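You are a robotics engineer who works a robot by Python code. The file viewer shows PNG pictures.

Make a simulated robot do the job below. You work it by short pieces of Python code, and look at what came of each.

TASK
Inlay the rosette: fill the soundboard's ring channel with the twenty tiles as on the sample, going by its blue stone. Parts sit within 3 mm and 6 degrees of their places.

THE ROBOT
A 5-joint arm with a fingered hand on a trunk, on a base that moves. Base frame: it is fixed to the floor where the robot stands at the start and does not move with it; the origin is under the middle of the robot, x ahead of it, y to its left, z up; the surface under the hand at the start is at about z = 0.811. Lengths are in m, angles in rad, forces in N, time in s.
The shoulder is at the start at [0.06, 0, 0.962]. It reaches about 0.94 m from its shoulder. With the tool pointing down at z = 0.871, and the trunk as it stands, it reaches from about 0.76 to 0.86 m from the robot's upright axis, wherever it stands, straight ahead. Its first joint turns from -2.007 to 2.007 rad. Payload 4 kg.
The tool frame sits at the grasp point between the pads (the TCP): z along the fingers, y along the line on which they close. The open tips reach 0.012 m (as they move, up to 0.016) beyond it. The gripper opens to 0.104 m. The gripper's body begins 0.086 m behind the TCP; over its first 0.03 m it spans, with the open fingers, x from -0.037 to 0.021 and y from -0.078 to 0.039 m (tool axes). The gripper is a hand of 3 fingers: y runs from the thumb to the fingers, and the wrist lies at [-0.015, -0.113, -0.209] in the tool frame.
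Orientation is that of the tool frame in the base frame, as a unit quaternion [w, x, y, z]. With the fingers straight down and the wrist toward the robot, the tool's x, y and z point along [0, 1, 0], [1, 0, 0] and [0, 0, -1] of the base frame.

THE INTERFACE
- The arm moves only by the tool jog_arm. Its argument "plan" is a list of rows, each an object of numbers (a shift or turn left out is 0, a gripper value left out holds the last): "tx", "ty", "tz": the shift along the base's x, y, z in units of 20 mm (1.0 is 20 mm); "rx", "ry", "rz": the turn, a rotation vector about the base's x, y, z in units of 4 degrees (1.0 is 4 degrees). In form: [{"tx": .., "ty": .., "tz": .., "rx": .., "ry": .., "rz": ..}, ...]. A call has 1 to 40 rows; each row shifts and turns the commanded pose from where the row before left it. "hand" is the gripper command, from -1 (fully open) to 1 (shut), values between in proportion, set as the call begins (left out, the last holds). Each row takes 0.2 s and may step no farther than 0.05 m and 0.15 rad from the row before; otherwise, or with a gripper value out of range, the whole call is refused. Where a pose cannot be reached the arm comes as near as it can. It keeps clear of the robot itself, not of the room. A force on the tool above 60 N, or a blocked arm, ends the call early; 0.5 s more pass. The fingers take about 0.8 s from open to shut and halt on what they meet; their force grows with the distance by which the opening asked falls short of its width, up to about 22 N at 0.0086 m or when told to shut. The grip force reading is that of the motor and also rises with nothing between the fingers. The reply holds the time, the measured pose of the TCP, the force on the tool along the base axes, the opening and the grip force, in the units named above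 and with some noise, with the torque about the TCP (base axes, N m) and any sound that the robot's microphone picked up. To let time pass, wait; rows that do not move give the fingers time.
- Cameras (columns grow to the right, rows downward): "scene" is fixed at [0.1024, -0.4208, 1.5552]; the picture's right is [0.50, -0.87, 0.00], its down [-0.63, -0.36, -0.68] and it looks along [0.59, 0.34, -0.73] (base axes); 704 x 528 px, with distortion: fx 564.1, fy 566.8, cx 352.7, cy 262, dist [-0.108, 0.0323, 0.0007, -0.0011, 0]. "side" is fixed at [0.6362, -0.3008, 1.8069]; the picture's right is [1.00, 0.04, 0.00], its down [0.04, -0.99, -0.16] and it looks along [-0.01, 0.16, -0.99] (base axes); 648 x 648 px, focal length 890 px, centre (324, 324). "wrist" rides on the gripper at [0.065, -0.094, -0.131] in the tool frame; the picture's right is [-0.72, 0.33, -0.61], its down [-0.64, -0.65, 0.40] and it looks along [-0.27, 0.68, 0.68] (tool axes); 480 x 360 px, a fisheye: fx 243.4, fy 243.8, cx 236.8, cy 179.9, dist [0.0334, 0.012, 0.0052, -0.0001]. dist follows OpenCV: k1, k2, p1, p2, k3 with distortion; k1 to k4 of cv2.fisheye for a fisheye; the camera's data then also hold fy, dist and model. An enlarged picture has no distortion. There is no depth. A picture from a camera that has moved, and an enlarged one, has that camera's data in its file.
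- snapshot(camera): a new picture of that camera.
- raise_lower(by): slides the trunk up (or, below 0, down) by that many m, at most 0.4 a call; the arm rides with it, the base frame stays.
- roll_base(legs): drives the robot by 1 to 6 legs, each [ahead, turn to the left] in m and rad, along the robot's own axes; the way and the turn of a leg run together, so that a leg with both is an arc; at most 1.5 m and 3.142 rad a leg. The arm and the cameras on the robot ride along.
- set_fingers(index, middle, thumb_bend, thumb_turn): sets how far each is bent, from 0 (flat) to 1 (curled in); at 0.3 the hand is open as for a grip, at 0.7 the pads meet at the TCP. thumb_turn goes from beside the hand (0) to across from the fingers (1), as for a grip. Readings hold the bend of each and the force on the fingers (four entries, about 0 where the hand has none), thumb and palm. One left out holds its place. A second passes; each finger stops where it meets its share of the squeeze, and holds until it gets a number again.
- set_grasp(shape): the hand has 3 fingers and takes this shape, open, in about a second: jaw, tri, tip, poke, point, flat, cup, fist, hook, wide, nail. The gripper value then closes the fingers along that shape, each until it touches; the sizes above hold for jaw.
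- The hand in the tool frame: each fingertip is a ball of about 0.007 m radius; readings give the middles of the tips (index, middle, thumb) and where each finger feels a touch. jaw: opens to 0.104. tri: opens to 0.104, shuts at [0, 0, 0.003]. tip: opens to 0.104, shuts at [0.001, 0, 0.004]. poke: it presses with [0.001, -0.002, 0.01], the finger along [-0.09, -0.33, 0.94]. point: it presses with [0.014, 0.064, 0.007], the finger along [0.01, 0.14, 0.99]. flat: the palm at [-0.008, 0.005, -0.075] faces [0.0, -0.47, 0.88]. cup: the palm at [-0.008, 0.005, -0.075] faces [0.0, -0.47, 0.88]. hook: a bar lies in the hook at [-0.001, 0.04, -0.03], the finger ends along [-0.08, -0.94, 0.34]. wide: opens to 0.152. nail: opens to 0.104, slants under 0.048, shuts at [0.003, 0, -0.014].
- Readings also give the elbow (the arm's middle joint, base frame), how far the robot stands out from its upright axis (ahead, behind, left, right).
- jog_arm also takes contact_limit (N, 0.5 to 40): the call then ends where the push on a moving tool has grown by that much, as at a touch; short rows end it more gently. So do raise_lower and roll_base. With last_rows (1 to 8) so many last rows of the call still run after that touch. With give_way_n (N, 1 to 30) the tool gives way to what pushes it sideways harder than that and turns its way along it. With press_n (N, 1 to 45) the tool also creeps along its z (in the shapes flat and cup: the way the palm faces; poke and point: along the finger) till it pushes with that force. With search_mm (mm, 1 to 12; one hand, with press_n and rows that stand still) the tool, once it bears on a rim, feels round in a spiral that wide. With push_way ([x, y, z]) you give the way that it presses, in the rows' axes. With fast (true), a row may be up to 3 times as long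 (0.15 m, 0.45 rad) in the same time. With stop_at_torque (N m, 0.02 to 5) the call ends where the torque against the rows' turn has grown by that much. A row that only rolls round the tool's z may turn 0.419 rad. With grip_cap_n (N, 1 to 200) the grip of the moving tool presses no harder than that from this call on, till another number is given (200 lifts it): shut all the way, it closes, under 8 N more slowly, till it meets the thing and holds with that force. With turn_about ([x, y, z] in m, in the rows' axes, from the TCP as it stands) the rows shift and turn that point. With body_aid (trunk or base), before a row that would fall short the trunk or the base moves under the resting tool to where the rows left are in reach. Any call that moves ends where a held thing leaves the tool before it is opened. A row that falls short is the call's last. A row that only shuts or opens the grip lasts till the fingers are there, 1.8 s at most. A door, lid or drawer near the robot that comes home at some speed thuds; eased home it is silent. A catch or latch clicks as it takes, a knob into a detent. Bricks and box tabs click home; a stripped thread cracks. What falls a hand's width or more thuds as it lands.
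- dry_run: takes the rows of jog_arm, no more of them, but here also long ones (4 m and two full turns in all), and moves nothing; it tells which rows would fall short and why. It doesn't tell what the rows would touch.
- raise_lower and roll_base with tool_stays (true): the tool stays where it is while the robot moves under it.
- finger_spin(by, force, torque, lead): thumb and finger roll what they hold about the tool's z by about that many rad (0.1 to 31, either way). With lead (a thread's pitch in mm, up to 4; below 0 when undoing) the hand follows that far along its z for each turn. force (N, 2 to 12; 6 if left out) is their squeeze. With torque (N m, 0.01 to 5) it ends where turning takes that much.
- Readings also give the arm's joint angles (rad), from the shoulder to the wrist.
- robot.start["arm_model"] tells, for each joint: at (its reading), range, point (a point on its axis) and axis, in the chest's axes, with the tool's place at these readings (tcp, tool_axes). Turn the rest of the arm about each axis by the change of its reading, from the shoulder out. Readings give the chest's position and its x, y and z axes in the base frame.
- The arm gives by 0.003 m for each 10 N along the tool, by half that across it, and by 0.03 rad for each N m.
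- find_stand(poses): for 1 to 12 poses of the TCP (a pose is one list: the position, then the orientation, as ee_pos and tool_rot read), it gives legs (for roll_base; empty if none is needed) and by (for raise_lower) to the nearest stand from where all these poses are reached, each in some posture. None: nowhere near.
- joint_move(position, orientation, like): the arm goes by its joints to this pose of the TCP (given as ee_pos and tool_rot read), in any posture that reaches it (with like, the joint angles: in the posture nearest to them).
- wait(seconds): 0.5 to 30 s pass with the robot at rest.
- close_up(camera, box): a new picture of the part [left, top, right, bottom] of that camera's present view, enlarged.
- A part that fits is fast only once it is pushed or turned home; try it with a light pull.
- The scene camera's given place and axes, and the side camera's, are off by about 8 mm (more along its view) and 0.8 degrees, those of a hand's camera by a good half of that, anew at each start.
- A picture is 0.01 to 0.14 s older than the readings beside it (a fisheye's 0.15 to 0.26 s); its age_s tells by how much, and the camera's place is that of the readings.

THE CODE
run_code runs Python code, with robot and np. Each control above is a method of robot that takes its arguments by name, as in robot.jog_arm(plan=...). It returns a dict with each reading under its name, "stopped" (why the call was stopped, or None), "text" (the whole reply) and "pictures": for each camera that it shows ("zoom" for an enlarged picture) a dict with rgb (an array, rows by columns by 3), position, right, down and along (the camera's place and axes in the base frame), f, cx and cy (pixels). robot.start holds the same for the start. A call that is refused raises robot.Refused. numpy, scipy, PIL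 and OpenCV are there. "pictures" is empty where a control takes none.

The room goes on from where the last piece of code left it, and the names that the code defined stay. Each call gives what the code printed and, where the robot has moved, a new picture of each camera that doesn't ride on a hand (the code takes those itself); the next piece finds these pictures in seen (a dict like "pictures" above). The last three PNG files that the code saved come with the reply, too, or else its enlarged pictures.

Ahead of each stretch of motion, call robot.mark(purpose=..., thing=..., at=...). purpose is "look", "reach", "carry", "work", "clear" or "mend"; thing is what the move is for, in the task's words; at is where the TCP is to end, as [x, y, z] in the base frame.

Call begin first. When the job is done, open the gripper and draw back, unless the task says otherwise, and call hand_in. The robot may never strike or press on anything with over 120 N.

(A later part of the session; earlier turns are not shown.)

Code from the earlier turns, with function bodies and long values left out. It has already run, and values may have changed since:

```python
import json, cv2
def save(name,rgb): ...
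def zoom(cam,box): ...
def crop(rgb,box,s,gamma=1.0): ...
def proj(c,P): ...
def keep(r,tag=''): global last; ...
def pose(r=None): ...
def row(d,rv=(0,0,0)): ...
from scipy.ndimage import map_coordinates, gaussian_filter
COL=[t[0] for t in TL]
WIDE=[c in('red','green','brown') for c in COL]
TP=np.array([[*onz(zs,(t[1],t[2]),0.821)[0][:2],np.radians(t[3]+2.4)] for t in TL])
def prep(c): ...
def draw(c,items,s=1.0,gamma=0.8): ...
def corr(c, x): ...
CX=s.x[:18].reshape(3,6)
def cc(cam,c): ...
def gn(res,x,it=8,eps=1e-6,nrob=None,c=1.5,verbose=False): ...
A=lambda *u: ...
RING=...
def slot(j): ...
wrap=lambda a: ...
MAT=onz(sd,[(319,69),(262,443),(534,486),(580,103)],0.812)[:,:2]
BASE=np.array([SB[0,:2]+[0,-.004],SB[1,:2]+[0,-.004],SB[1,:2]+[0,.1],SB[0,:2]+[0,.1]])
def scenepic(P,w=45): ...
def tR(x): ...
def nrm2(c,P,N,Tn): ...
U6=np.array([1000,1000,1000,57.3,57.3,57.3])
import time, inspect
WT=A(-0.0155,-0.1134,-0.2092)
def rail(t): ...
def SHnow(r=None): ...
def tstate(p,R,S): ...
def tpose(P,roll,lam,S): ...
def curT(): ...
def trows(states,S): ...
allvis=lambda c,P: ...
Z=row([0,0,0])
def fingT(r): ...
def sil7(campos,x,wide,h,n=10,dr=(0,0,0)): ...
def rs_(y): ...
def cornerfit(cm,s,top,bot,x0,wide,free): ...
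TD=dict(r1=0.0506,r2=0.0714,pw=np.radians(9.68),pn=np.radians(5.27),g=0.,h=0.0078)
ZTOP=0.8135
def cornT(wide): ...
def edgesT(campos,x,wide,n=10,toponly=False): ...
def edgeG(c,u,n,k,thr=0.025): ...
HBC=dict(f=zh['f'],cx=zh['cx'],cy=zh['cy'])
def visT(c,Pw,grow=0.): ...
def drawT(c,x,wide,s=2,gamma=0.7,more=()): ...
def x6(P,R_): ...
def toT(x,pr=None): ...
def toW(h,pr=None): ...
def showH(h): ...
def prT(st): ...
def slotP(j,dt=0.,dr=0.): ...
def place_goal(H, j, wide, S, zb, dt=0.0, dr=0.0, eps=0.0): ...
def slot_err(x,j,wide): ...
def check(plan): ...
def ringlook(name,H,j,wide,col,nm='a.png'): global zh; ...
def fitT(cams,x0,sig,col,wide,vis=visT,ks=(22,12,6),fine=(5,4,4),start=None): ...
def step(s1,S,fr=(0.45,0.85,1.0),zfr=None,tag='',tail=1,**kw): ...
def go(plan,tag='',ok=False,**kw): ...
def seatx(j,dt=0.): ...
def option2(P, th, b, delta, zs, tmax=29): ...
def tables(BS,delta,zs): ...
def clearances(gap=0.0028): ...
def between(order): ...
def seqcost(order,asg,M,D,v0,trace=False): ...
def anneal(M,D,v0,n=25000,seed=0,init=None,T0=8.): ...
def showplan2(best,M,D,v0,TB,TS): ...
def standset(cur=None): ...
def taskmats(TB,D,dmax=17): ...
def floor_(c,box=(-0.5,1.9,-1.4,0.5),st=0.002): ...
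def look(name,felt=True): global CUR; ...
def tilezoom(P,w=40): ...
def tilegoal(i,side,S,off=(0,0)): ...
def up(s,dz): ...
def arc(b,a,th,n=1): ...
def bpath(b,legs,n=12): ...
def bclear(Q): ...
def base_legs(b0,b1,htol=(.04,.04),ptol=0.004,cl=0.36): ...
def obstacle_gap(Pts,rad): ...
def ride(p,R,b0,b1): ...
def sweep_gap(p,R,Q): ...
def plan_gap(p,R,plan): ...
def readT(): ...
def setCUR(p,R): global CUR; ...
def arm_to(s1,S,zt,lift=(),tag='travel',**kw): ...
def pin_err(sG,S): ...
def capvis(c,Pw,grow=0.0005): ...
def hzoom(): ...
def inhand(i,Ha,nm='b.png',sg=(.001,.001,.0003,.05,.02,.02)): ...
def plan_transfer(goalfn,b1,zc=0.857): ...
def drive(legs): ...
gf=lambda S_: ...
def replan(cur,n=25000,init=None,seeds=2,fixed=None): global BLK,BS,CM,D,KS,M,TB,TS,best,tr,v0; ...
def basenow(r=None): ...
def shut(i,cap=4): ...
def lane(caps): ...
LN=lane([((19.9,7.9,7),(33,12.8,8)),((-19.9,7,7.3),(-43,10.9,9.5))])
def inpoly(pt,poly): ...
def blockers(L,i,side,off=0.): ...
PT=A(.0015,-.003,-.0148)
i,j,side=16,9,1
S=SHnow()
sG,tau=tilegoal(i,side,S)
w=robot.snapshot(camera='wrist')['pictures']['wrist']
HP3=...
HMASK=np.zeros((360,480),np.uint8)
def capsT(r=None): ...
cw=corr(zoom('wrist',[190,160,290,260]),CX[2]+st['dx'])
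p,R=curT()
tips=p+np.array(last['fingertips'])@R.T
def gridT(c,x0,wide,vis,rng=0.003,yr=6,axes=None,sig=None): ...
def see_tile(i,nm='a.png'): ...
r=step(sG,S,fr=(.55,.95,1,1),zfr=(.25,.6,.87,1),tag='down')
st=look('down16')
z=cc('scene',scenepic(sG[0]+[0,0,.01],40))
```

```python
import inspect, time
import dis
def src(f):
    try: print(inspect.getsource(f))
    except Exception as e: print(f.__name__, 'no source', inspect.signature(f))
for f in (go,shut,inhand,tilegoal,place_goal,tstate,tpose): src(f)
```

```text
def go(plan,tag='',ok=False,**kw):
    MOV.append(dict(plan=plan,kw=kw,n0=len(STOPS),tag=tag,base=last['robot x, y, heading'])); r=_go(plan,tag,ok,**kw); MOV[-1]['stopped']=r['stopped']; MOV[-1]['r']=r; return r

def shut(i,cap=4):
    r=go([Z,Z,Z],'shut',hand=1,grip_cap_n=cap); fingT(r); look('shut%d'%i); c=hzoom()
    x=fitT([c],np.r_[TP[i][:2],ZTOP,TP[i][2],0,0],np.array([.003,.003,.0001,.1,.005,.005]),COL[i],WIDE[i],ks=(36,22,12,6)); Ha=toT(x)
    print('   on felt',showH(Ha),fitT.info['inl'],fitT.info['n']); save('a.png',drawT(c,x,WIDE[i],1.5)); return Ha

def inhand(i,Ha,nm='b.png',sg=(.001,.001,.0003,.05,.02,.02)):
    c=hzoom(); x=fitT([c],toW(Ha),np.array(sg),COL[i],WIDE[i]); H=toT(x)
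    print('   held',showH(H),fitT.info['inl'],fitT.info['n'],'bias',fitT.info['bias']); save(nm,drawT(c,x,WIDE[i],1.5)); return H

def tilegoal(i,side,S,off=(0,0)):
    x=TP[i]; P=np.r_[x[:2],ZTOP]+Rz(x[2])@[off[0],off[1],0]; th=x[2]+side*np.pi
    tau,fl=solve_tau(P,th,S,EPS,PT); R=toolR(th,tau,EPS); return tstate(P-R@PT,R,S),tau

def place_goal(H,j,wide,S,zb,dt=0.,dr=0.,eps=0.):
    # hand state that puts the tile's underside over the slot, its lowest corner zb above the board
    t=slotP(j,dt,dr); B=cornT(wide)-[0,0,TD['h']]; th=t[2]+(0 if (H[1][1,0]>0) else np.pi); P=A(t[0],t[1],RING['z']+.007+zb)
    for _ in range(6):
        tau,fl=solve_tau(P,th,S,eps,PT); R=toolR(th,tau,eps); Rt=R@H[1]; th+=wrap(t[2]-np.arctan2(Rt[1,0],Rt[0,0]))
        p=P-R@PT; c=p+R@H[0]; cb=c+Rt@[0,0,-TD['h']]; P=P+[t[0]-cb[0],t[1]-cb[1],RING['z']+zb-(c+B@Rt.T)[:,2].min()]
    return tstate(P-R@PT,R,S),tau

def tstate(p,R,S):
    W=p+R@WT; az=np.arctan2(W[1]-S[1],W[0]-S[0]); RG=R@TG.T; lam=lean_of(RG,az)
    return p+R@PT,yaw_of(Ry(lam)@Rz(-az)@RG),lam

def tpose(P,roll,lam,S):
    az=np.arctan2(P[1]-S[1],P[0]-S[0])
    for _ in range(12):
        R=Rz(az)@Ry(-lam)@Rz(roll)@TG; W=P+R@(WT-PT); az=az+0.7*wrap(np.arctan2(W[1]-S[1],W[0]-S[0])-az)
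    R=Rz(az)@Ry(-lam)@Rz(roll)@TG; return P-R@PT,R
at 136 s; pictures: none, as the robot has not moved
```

```python
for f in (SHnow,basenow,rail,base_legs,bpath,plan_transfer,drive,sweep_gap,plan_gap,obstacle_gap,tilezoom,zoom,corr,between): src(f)
print(np.round(np.c_[TP[:,:2],np.degrees(TP[:,2])],4)); print(WIDE,TD,RING); print(LN.round(4).tolist()); print(MAT,BASE)
```

```text
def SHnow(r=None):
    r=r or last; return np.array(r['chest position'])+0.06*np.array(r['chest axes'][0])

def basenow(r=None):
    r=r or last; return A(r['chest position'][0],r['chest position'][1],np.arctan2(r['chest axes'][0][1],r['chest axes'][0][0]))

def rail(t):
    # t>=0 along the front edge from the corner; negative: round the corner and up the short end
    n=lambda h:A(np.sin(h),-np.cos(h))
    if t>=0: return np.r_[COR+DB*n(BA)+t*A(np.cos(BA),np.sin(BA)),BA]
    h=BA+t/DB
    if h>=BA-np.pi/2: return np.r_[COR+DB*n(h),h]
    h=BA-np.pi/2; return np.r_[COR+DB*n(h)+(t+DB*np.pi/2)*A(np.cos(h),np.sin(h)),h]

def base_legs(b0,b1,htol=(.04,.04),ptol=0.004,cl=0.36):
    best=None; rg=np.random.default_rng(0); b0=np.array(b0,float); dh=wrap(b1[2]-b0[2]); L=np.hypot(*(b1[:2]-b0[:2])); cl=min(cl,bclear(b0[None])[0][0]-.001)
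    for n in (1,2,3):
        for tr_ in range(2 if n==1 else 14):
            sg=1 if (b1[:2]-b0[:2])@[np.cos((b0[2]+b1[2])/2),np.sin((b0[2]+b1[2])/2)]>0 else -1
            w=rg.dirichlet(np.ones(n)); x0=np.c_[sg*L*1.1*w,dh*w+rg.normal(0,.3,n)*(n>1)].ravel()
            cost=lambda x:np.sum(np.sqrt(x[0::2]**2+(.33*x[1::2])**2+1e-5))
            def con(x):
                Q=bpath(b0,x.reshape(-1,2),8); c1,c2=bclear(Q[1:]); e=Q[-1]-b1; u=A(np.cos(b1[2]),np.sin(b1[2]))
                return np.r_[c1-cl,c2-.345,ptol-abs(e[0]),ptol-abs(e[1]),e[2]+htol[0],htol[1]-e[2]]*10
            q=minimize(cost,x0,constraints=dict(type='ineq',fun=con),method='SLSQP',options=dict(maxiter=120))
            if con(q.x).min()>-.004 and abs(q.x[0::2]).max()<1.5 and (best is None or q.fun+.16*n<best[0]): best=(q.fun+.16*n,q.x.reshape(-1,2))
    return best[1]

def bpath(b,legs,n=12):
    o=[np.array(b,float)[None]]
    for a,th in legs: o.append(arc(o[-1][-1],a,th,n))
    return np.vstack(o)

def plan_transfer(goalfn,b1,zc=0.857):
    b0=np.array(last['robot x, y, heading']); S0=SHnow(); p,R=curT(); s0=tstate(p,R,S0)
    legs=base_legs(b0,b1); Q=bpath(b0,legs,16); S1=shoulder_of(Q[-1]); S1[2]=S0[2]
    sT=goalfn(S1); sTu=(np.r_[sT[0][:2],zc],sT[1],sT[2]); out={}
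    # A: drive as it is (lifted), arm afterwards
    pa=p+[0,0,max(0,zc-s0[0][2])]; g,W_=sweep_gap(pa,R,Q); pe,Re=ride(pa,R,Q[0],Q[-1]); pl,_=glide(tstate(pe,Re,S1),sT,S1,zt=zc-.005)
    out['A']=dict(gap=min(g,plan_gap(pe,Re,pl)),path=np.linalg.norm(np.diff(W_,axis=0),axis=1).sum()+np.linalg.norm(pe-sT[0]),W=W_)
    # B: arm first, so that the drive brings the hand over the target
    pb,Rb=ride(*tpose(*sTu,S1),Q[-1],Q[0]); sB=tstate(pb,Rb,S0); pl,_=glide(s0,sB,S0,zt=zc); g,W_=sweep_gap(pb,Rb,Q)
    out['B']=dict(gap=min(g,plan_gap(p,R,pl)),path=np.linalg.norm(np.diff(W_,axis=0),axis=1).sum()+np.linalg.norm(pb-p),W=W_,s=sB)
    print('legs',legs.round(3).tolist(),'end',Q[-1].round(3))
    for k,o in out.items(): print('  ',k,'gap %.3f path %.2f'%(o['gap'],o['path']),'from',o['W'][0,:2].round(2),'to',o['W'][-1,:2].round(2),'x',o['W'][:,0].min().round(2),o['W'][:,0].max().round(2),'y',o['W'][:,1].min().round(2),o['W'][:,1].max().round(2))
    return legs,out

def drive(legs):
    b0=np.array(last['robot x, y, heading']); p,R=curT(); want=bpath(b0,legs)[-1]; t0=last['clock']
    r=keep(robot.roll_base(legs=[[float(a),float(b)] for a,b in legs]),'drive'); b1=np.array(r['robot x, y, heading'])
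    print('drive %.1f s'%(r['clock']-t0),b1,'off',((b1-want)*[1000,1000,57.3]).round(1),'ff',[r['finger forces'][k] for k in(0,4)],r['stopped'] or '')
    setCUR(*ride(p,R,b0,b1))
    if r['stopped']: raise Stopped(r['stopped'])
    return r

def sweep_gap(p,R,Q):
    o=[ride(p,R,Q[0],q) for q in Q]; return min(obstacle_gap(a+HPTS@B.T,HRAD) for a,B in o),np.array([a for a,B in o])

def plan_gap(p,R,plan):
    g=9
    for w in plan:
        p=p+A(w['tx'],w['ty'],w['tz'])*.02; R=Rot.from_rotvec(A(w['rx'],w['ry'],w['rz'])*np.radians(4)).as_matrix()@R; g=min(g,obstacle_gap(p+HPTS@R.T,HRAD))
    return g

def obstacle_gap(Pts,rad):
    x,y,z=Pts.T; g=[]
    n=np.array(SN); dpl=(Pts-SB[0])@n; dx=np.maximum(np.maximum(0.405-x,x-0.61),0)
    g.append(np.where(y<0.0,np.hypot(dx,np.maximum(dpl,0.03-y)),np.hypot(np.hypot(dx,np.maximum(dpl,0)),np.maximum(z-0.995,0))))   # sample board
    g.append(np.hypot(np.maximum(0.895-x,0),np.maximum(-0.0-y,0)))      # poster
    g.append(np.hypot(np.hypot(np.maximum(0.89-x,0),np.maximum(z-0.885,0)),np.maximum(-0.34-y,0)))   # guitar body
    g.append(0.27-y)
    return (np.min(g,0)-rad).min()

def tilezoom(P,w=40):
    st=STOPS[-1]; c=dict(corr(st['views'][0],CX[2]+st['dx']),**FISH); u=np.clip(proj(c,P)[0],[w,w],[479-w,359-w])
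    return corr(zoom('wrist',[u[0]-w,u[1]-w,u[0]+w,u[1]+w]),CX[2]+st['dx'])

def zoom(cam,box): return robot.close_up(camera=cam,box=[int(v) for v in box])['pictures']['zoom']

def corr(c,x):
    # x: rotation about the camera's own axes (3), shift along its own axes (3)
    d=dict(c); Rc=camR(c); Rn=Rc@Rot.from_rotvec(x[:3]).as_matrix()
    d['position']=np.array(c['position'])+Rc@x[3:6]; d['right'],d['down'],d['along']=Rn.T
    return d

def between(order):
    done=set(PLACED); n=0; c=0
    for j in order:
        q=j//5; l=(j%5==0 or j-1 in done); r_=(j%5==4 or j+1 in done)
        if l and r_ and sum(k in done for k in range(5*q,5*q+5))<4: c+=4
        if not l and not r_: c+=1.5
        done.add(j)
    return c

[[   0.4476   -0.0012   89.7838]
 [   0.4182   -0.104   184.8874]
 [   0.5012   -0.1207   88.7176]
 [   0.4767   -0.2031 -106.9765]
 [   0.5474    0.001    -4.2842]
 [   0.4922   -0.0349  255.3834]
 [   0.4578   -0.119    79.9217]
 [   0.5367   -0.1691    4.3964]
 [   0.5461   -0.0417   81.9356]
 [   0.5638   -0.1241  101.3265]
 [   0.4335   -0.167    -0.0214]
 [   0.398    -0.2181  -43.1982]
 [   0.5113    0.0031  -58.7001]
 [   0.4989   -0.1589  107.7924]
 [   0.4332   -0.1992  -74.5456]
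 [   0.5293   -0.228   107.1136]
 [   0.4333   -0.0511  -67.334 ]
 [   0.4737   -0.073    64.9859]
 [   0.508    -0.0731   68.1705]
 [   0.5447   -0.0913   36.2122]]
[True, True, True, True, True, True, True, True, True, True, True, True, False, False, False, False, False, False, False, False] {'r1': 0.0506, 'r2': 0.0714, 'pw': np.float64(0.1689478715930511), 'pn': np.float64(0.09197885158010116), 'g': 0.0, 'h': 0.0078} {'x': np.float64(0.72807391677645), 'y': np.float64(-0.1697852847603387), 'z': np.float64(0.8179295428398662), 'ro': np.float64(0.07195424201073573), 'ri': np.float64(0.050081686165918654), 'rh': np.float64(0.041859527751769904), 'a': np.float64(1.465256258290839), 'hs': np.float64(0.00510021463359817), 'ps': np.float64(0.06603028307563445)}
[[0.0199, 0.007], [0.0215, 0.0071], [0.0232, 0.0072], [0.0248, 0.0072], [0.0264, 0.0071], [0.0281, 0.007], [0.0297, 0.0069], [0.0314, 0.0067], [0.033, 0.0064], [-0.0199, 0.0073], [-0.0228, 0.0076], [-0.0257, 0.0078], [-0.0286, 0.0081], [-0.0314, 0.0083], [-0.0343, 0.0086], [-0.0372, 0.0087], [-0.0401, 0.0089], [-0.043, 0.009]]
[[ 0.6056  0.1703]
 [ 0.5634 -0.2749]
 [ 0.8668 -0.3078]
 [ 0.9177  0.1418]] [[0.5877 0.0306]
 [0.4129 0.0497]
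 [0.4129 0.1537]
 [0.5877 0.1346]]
at 136 s; pictures: none, as the robot has not moved
```

```python
c=robot.snapshot(camera='wrist')['pictures']['wrist']
save('a.png',cv2.resize(c['rgb'],None,fx=2,fy=2,interpolation=cv2.INTER_CUBIC))
z=zoom('wrist',[166,130,286,250]); save('b.png',cv2.resize(z['rgb'],None,fx=1.8,fy=1.8,interpolation=cv2.INTER_CUBIC))
c=robot.snapshot(camera='side')['pictures']['side']; save('c.png',cv2.resize(c['rgb'],None,fx=1.5,fy=1.5,interpolation=cv2.INTER_CUBIC))
print(tstate(*curT(),S),sG, pose(last)[0], curT()[0])
```

```text
(array([ 0.4328, -0.0519,  0.8147]), np.float64(0.03412605396999199), 0.645627939665953) (array([ 0.4333, -0.0511,  0.8135]), np.float64(0.03703257203059621), 0.6461911908286144) [ 0.4356 -0.0501  0.7981] [ 0.4334 -0.0485  0.8   ]
at 136 s; pictures: a.png, b.png, c.png
```

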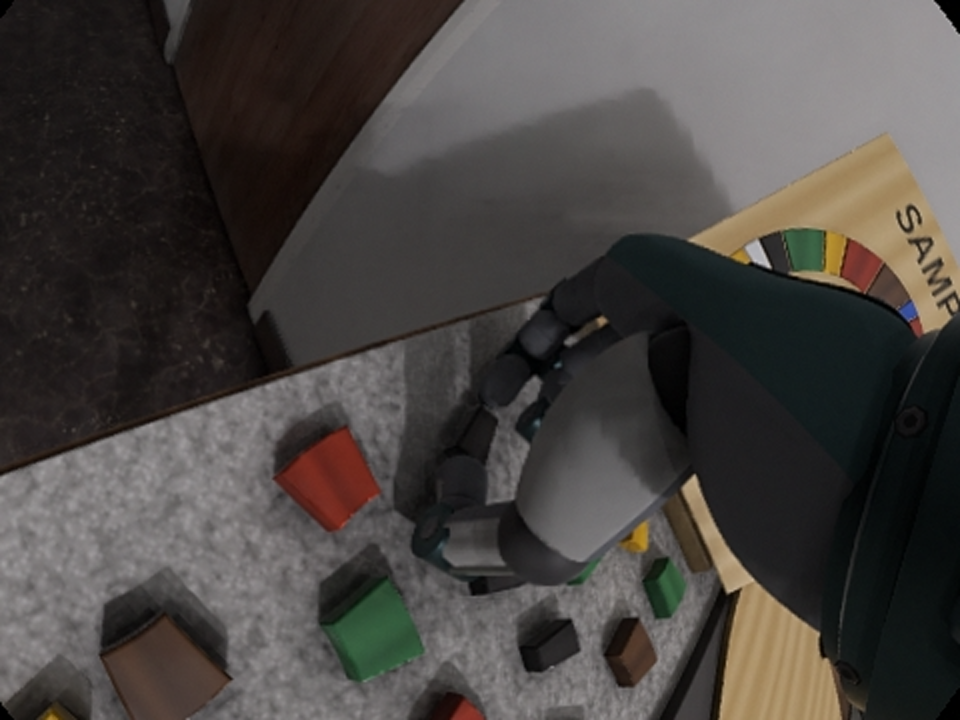

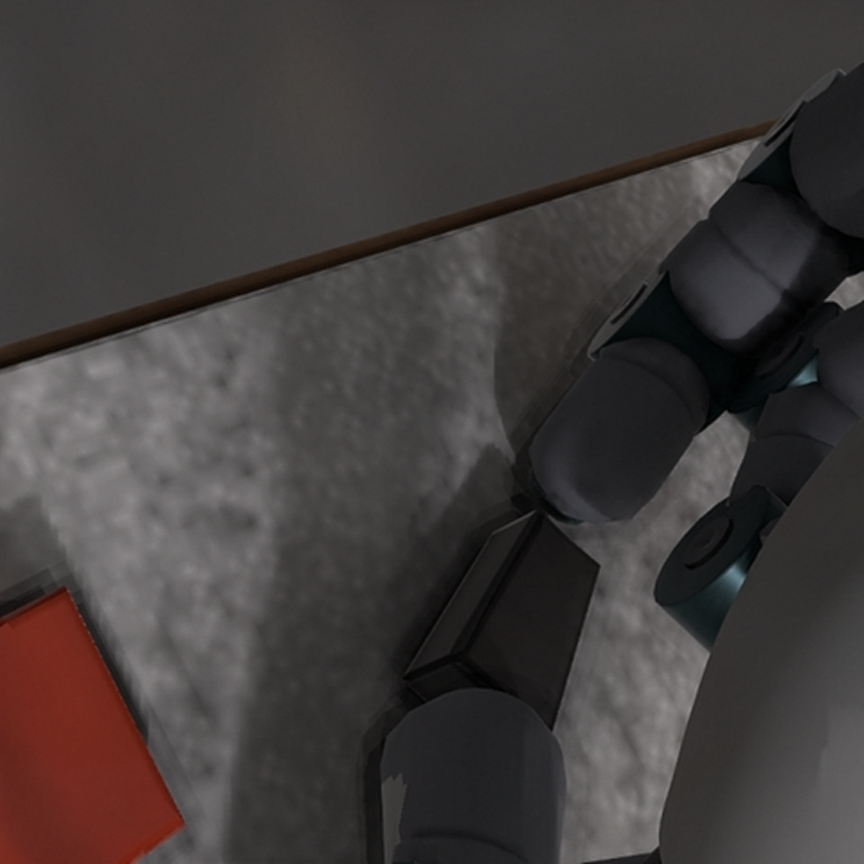

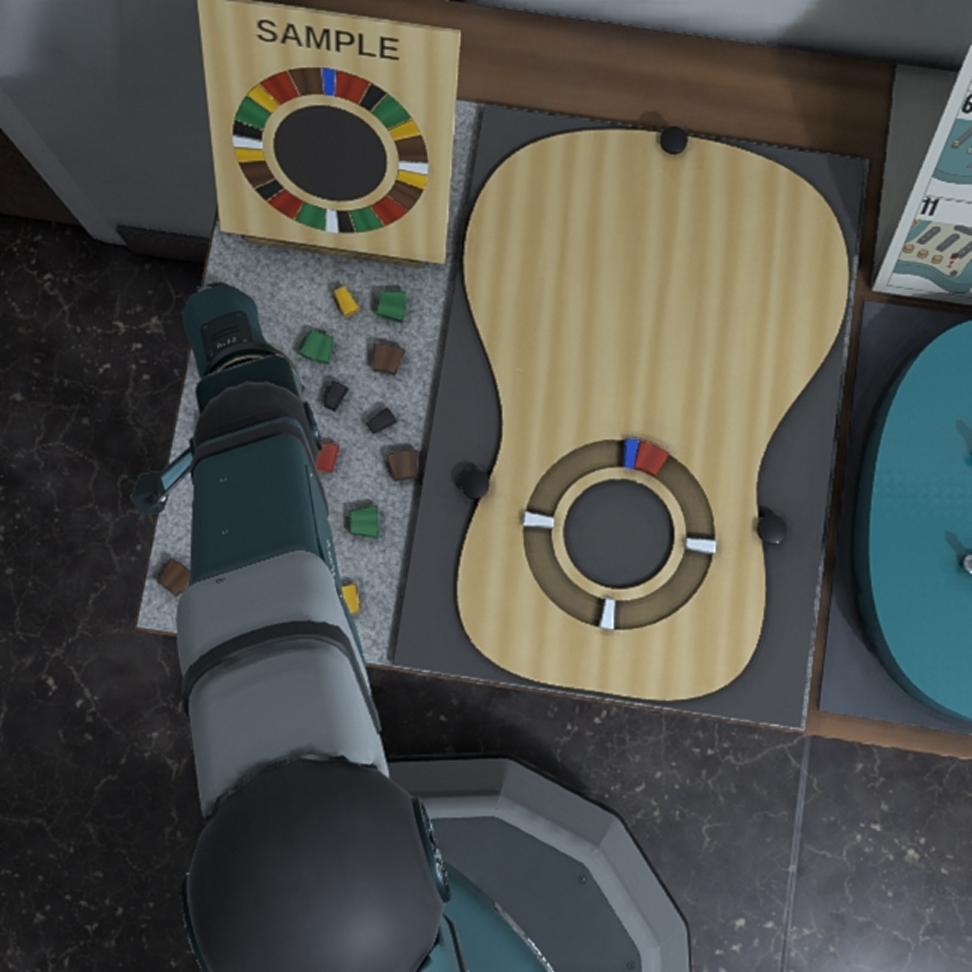

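```python
robot.mark(purpose='reach',thing='black tile',at=[0.435,-0.050,0.796])
p0=pose(last)[0]
r=go([Z,Z,Z],'press',press_n=3); fingT(r); print(r['finger forces'],(pose(r)[0]-p0)*1000)
r=go([Z,Z,Z],'shut',hand=1,grip_cap_n=5,press_n=3); fingT(r); print(r['finger forces'],(pose(r)[0]-p0)*1000,r['bend'])
look('shut16'); pin_err(sG,S)
z=zoom('wrist',[176,165,276,265]); save('a.png',np.clip(255*(cv2.resize(z['rgb'],None,fx=2,fy=2,interpolation=cv2.INTER_CUBIC)/255.)**0.6,0,255).astype(np.uint8))
print(r['text'])
```

```text
press t 137.2 rows 3 F [0.1, 0.5, 2.4] ff [3.0, 0.0, 0.0] w 0.0265  
   mot 0.0 I [2.3, 19.5, -14.2] T [2.2, -20.9, -15.3] touch [[5.8, 16.1, -6.4], None, None]
[3.0, 0.0, 0.0, 0.0, 0.0, 0.1] [-0.1  0.2 -1.9]
shut t 138.3 rows 3 F [-1.0, 0.3, 3.9] ff [6.9, 0.0, 3.9] w 0.0177  
   mot 4.6 I [2.7, 16.1, -14.5] T [0.8, -16.8, -15.7] touch [[4.3, 10.8, -9.8], None, [1.4, -11.0, -15.1]]
[6.9, 0.0, 0.1, 0.0, 3.9, 0.0] [-0.5  0.2 -1.9] [0.73, 0.96, 0.5, 1.0]
   shut16 fit (186, 0.35) dx [-0.5 -0.6  0.4  1.2 -2.7 -1.2] reading-located [ 2.2 -1.3 -0.3]
   pin err along -0.54 across 1.30 z -2.23 [-0.23  0.07]
clock: 138.3
ee_pos: [0.4351, -0.0499, 0.7962]
tool_rot: [0.011, -0.197, 0.98, 0.003]
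wrist_force: [-1.0, 0.3, 3.9]
mean force: [-0.13, 0.87, 3.12]
wrist_torque: [0.01, 0.08, -0.01]
grip_width: 0.0177
finger_force: 4.6
shape: nail
bend: [0.73, 0.96, 0.5, 1.0]
finger forces: [6.9, 0.0, 0.1, 0.0, 3.9, 0.0]
fingertips: [[0.0027, 0.0161, -0.0145], [-0.0088, -0.003, -0.0518], [0.0008, -0.0168, -0.0157]]
touch: [[0.0043, 0.0108, -0.0098], -, [0.0014, -0.011, -0.0151]]
joint angles: [-1.328, 0.705, 0.0, 1.81, 0.0, -0.023, -0.037]
elbow: [0.5732, -0.3741, 1.2697]
joints allow a turn about the tool's z of: [0.0, 0.0]
trunk travel left (down, up): [-0.549, 0.441]
robot x, y, heading: [0.6091, -0.637, 0.613]
stands out: [0.286, 0.286, 0.646, 0.326]
chest position: [0.6141, -0.6392, 1.0361]
chest axes: [[0.8202, 0.5721, 0.0001], [-0.5721, 0.8202, 0.0], [-0.0001, 0.0, 1.0]]
stops so far: 2, the hardest at 61 N
at 138 s; pictures: scene, side, a.png
```

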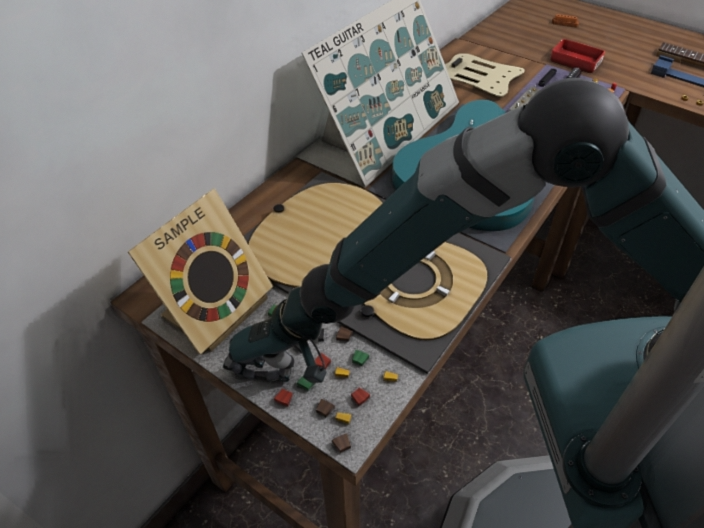

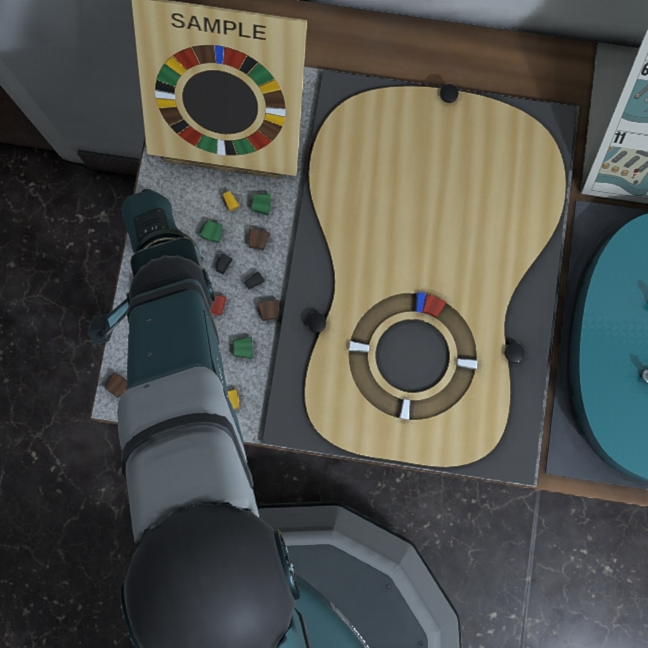

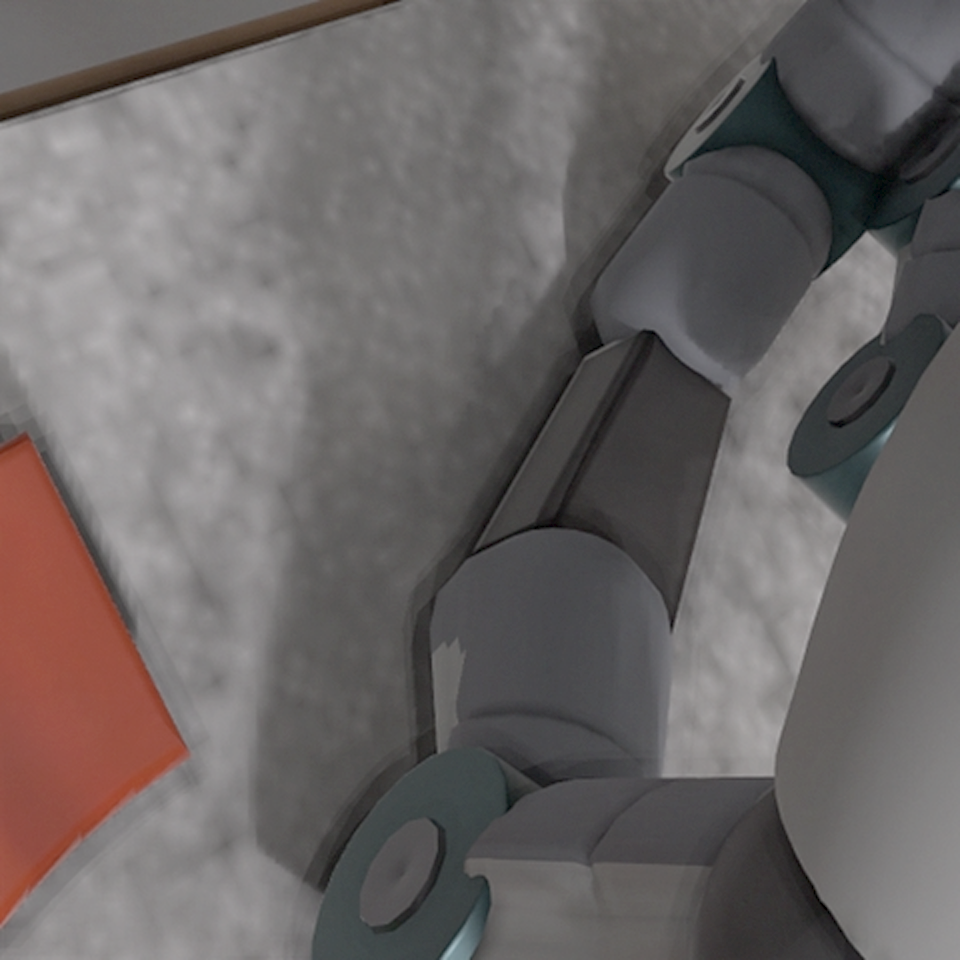

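```python
HB=[198,176,278,256]
c=hzoom(); print(c['rgb'].shape,c['f'],c['cx'],c['cy'],type(HBC),[k for k in HBC])
im=np.clip(255*(cv2.resize(c['rgb'],None,fx=2,fy=2,interpolation=cv2.INTER_CUBIC)/255.)**0.55,0,255).astype(np.uint8)
for k in range(0,960,80): cv2.line(im,(k,0),(k,8),(255,255,0),1); cv2.putText(im,str(k//2),(k+2,22),0,.4,(255,255,0),1); cv2.putText(im,str(k//2),(2,k+4),0,.4,(255,255,0),1)
p,R=curT()
for t in (last['fingertips'][0],last['fingertips'][2]):
    u=proj(c,p+R@np.array(t))[0]; cv2.circle(im,(int(u[0]*2),int(u[1]*2)),int(2*c['f']*.007/np.linalg.norm(p+R@np.array(t)-c['position'])),(0,255,0),1)
x0=np.r_[TP[i][:2],ZTOP,TP[i][2],0,0]
for u in proj(c,x0[:3]+edgesT(c['position'],x0,WIDE[i],toponly=True)[0]@tR(x0).T): cv2.circle(im,(int(u[0]*2),int(u[1]*2)),2,(255,0,0),-1)
save('a.png',im)
```

```text
(480, 480, 3) 1407.3 232.6 23.2 <class 'dict'> ['f', 'cx', 'cy']
at 138 s; pictures: a.png
```

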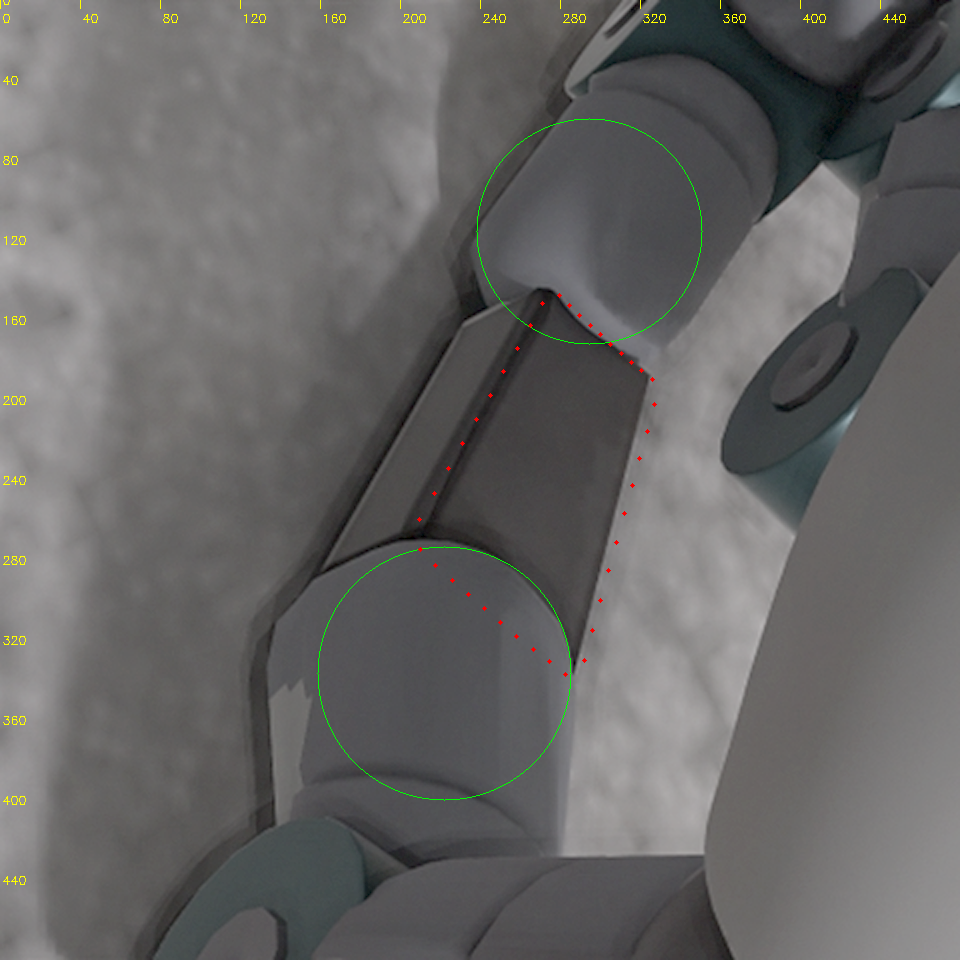

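```python
HBC=dict(f=c['f'],cx=c['cx'],cy=c['cy'])
GM=np.zeros((480,480),np.uint8)
cv2.fillPoly(GM,[np.array([(122,310),(150,280),(200,262),(226,263),(260,278),(285,304),(294,335),(288,421),(350,421),(352,396),(394,264),(354,234),(356,198),(410,150),(425,105),(410,85),(383,114),(338,176),(326,176),(302,160),(280,138),(262,137),(243,152),(226,152),(218,125),(280,50),(300,0),(480,0),(480,480),(70,480),(90,440),(122,410)])],1)
def onfelt(i,nm='a.png'):
    c=hzoom(); x0=np.r_[TP[i][:2],ZTOP,TP[i][2],0,0]; sg=np.array([.003,.003,.0001,.1,.005,.005])
    x=fitT([c],x0,sg,COL[i],WIDE[i],ks=(),start=gridT(c,x0,WIDE[i],visT,yr=9)) if COL[i]=='black' else fitT([c],x0,sg,COL[i],WIDE[i],ks=(36,22,12,6))
    Ha=toT(x); print('   on felt',showH(Ha),fitT.info['inl'],fitT.info['n'],fitT.info['sd']); save(nm,drawT(c,x,WIDE[i],1.5,gamma=.55)); return Ha
def inhand(i,Ha,nm='b.png',sg=(.001,.001,.0003,.05,.02,.02)):
    c=hzoom(); x0=toW(Ha)
    x=fitT([c],x0,np.array(sg),COL[i],WIDE[i],ks=(),start=gridT(c,x0,WIDE[i],visT,rng=.0015,yr=3)) if COL[i]=='black' else fitT([c],x0,np.array(sg),COL[i],WIDE[i]); H=toT(x)
    print('   held',showH(H),fitT.info['inl'],fitT.info['n'],'bias',fitT.info['bias']); save(nm,drawT(c,x,WIDE[i],1.5,gamma=.55)); return H
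Ha=onfelt(i)
robot.mark(purpose='carry',thing='black tile',at=[*slot(j)[:2].round(3),0.81])
r=go([row([0,0,.004],[0,0,0]),row([0,0,.008],[0,0,0]),row([0,0,.008],[0,0,0]),row([0,0,.008],[0,0,0])],'lift'); fingT(r)
look('lift16'); H=inhand(i,Ha)
```

```text
on felt ([0.77, -2.36, -17.01], [1.8, -0.0, 178.7]) 46 [48] [0.05, 0.12, 0.1, 0.28, 0.28, 0.28]
lift t 139.5 rows 4 F [-0.1, -1.0, -1.1] ff [4.5, 0.1, 4.5] w 0.0168  
   mot 5.2 I [3.1, 15.0, -12.3] T [0.8, -16.8, -15.7] touch [[1.5, 9.8, -12.5], None, [2.0, -10.6, -14.3]]
   lift16 fit (234, 0.36) dx [-0.5 -0.3 -0.5 -0.  -3.   2.1] reading-located [ 3.4 -1.4  1.3]
   held ([1.09, -3.31, -16.89], [-0.1, -0.1, 176.8]) 41 [48] bias -0.9
at 140 s; pictures: scene, side, a.png, b.png
```

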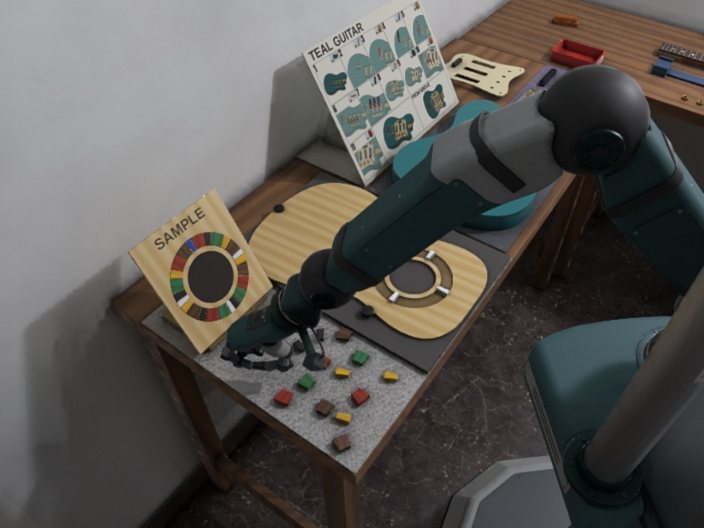

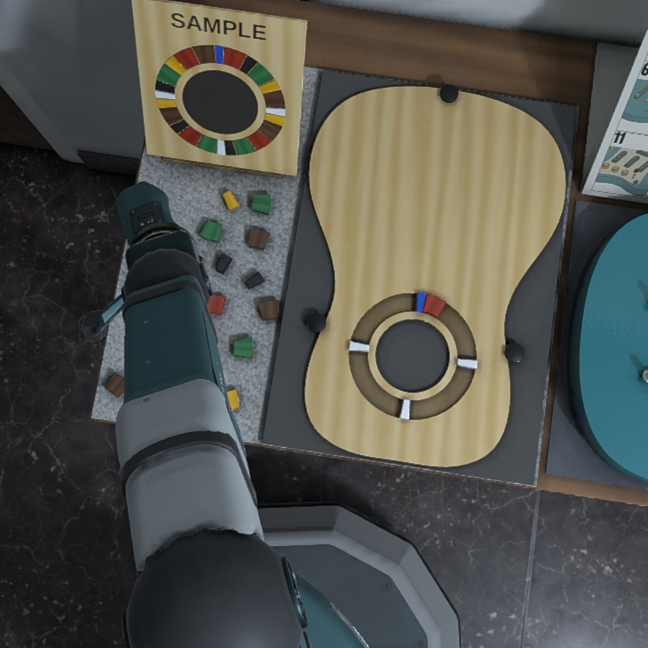

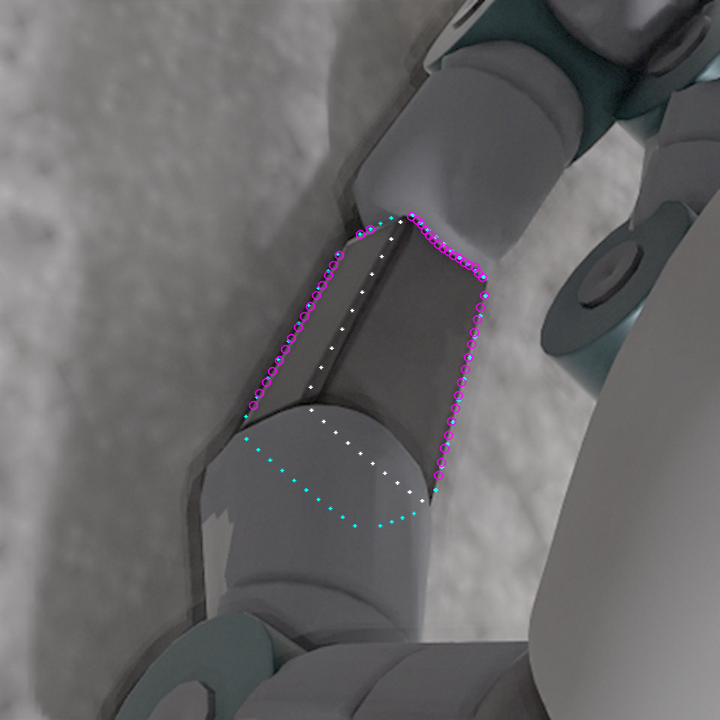

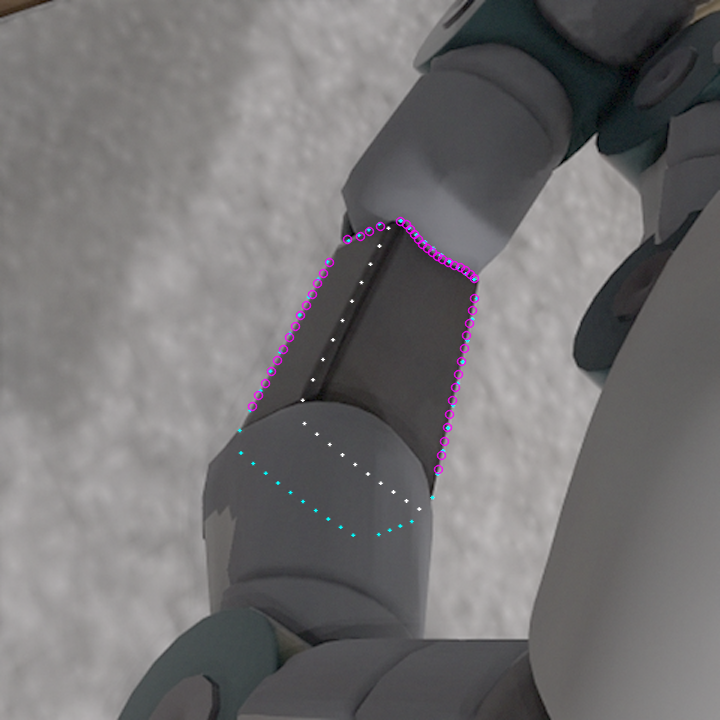

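```python
c=hzoom()
for sg in [(.001,.001,.0003,.05,.02,.02),(.002,.002,.001,.05,.1,.2),(.002,.002,.001,.005,.005,.2),(.002,.002,.001,.05,.005,.2)]:
    x=fitT([c],toW(Ha),np.array(sg),COL[i],WIDE[i],ks=(),start=toW(H)); print(showH(toT(x)),np.degrees(x[3:]).round(1),fitT.info)
p,R=curT(); z=scenepic(toW(H)[:3],25)
save('a.png',np.clip(255*(cv2.resize(z['rgb'],None,fx=2.4,fy=2.4,interpolation=cv2.INTER_CUBIC)/255.)**0.55,0,255).astype(np.uint8))
save('b.png',np.clip(255*(cv2.resize(c['rgb'],None,fx=2,fy=2,interpolation=cv2.INTER_CUBIC)/255.)**0.45,0,255).astype(np.uint8))
```

```text
([1.09, -3.31, -16.89], [-0.1, -0.1, 176.8]) [-64.2   1.3  -0. ] {'inl': 41, 'n': [48], 'bias': -0.9, 'sd': [0.11, 0.31, 0.28, 0.54, 0.8, 0.9]}
([1.1, -3.08, -16.6], [-2.9, -0.2, 176.8]) [-64.3   3.1  -0.1] {'inl': 40, 'n': [48], 'bias': -0.52, 'sd': [0.22, 0.85, 0.83, 0.86, 1.18, 1.58]}
([0.85, -2.49, -16.53], [1.5, -4.8, 178.4]) [-65.9   0.3  -3. ] {'inl': 42, 'n': [50], 'bias': -0.97, 'sd': [0.15, 0.83, 0.83, 0.27, 0.28, 0.63]}
([0.8, -3.07, -16.51], [1.6, 0.8, 176.4]) [-63.8   0.2   0.5] {'inl': 40, 'n': [48], 'bias': -0.81, 'sd': [0.18, 0.85, 0.83, 0.76, 0.28, 1.4]}
at 140 s; pictures: a.png, b.png
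```

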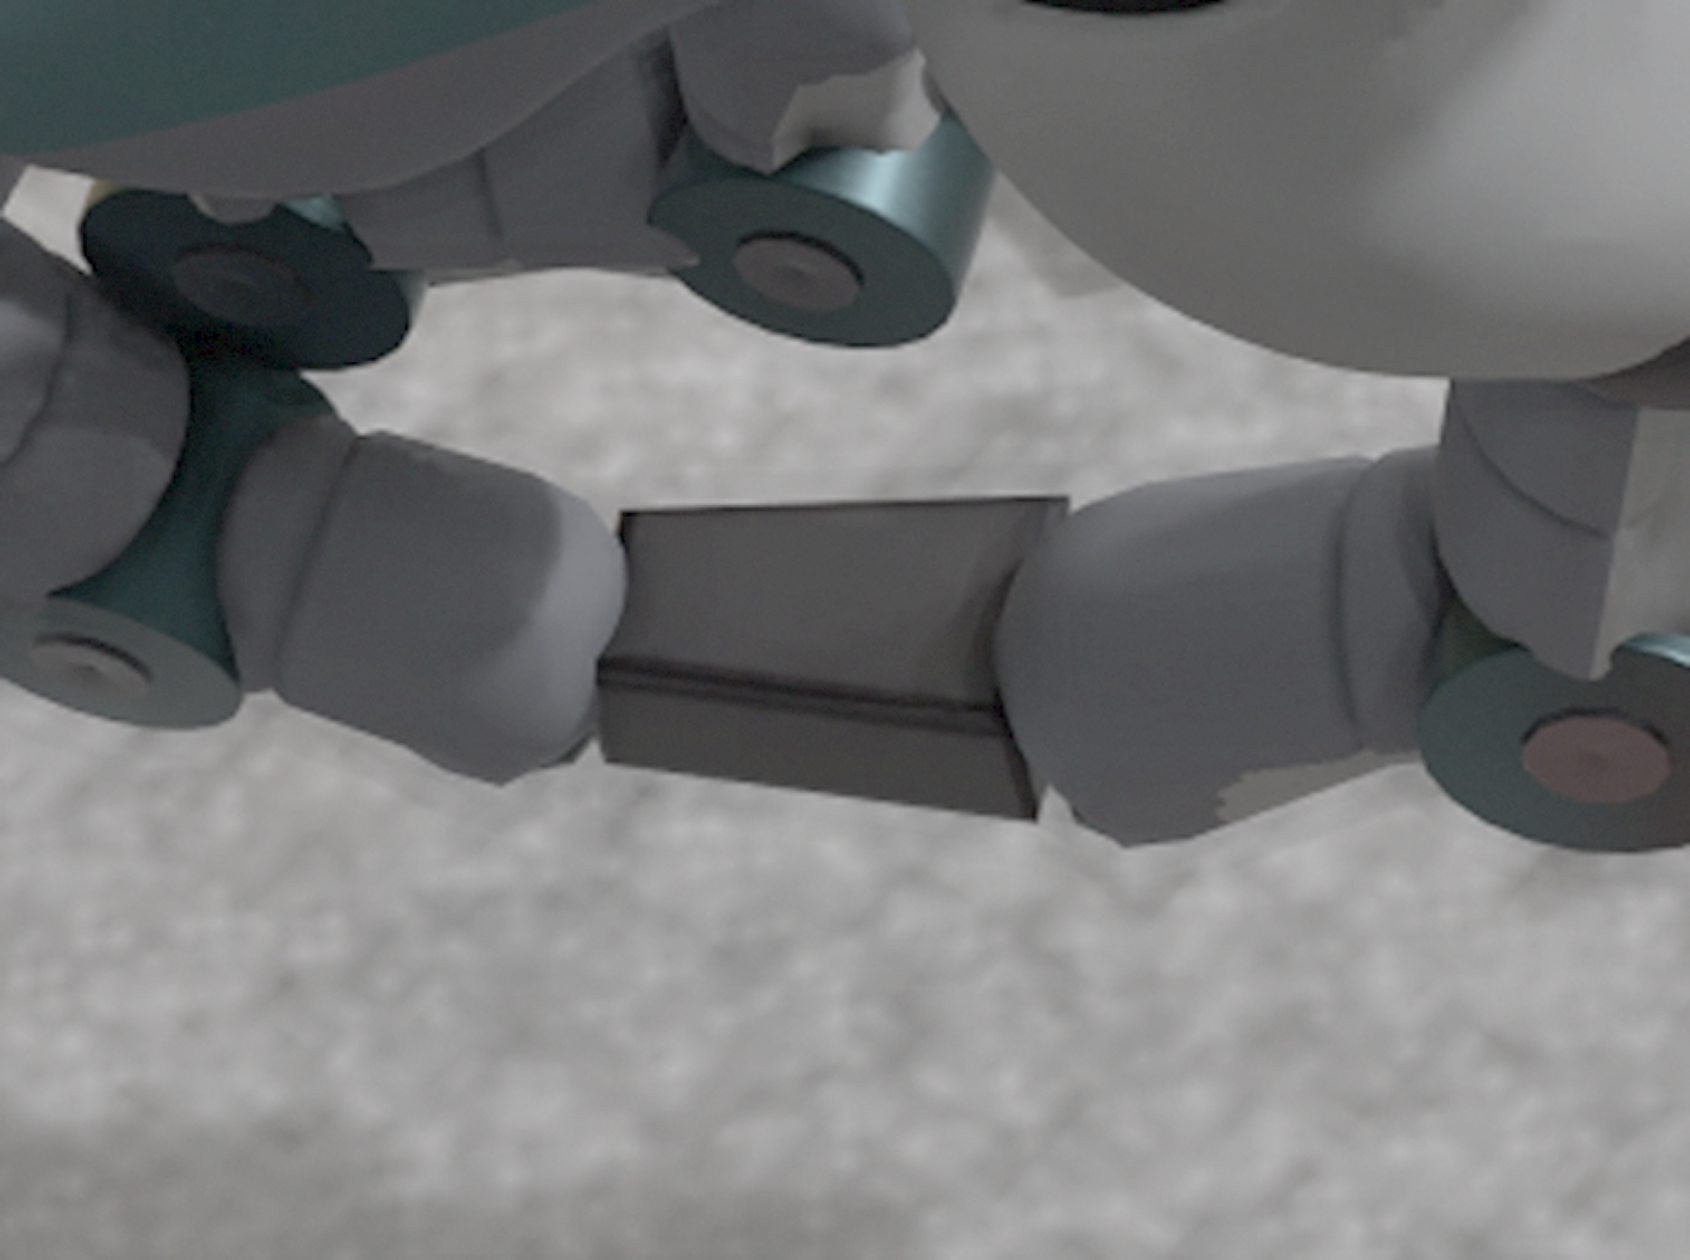

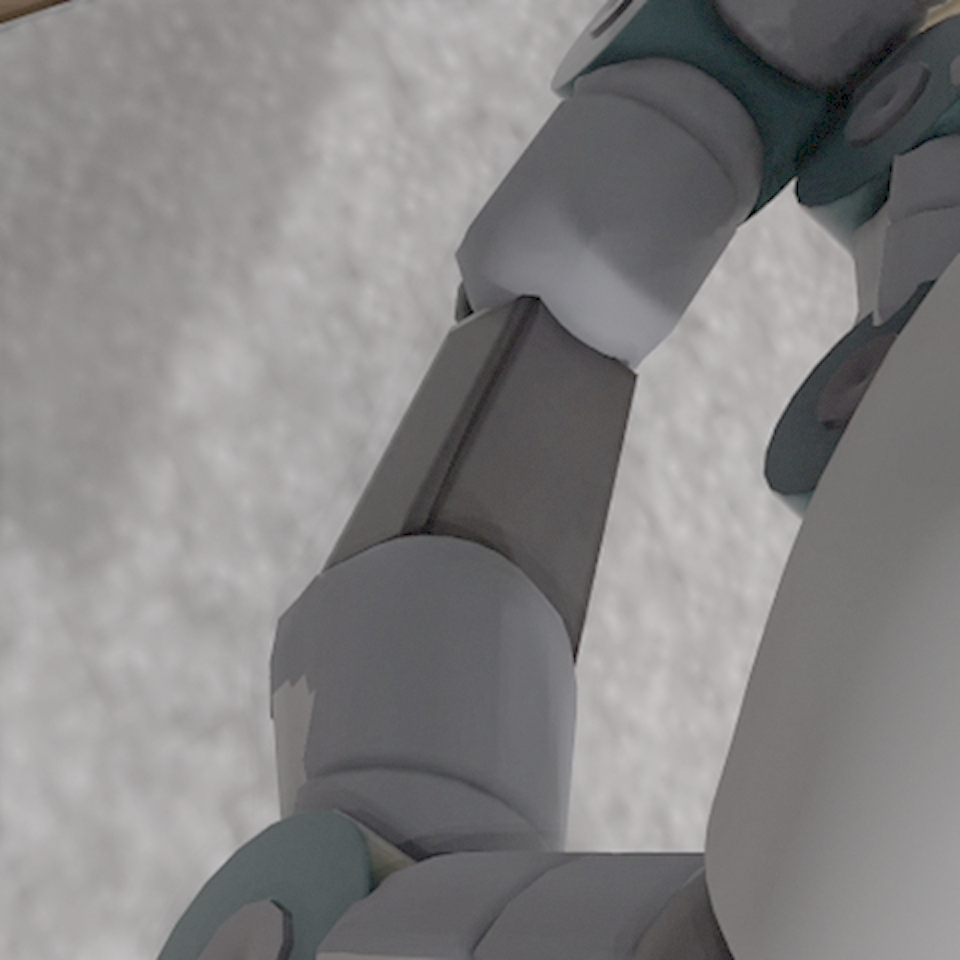

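```python
def fit2(cams,x0,sig,wide,offs,ks=(5,4,4,3),vis=visT,start=None):
    # several views; views after the first may be shifted in the picture by about offs (m)
    x0=np.array(x0,float); nc=len(cams); x=np.r_[x0 if start is None else start,np.zeros(3*nc)]
    sc=[c['f']/np.linalg.norm(c['position']-x0[:3]) for c in cams]
    for k in ks:
        ob=[]
        for m,c in enumerate(cams):
            prep(c); P,N,Tn=edgesT(c['position'],x,wide,n=16); R_=tR(x); Pw=x[:3]+P@R_.T; u,n=nrm2(c,Pw,N@R_.T,Tn@R_.T); u=u+x[6+3*m:8+3*m]
            d,ok=edgeG(c,u,n,k); ok&=vis(c,Pw); ob.append((c,P[ok],(u+d[:,None]*n)[ok],n[ok]))
        def res(y):
            o=np.concatenate([((proj(c,y[:3]+P@tR(y).T)+y[6+3*m:8+3*m]-E)*n).sum(1)+y[8+3*m] for m,(c,P,E,n) in enumerate(ob) if len(P)]); res.n=len(o)
            return np.r_[o,(y[:6]-x0)/sig,np.concatenate([y[6+3*m:9+3*m]/[max(offs[m]*sc[m],.01),max(offs[m]*sc[m],.01),1.] for m in range(nc)])]
        res(x); x,f,C=gn(res,x,it=4,nrob=res.n,c=2.0)
    fit2.info=dict(inl=int((abs(f[:res.n])<1.5).sum()),n=[len(o[1]) for o in ob],off=[(x[6+3*m:8+3*m]/sc[m]*1000).round(2).tolist() for m in range(1,nc)],bias=x[8::3].round(1).tolist(),sd=(np.sqrt(np.diag(C))[:6]*U6).round(2).tolist()); fitT.ob=ob
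    return x[:6]
c=hzoom(); zs=scenepic(toW(H)[:3],45); print(zs['rgb'].shape,zs['f'])
x=fit2([c,zs],toW(H),np.array((.002,.002,.001,.08,.1,.2)),WIDE[i],(0,.001),ks=(7,6,5,4,4,3)); print(showH(toT(x)),np.degrees(x[3:]).round(1),fit2.info)
save('a.png',drawT(zs,x,WIDE[i],2.5,gamma=.55)[400:1000,400:1200]); save('b.png',drawT(c,x,WIDE[i],1.5,gamma=.55))
```

```text
(525, 704, 3) 4281.5
([1.34, -3.39, -17.04], [-3.2, 0.5, 176.7]) [-64.1   3.3   0.3] {'inl': 49, 'n': [42, 12], 'off': [[0.81, -0.3]], 'bias': [-0.7, -0.3], 'sd': [0.22, 0.76, 0.75, 0.84, 1.2, 1.56]}
at 140 s; pictures: a.png, b.png
```

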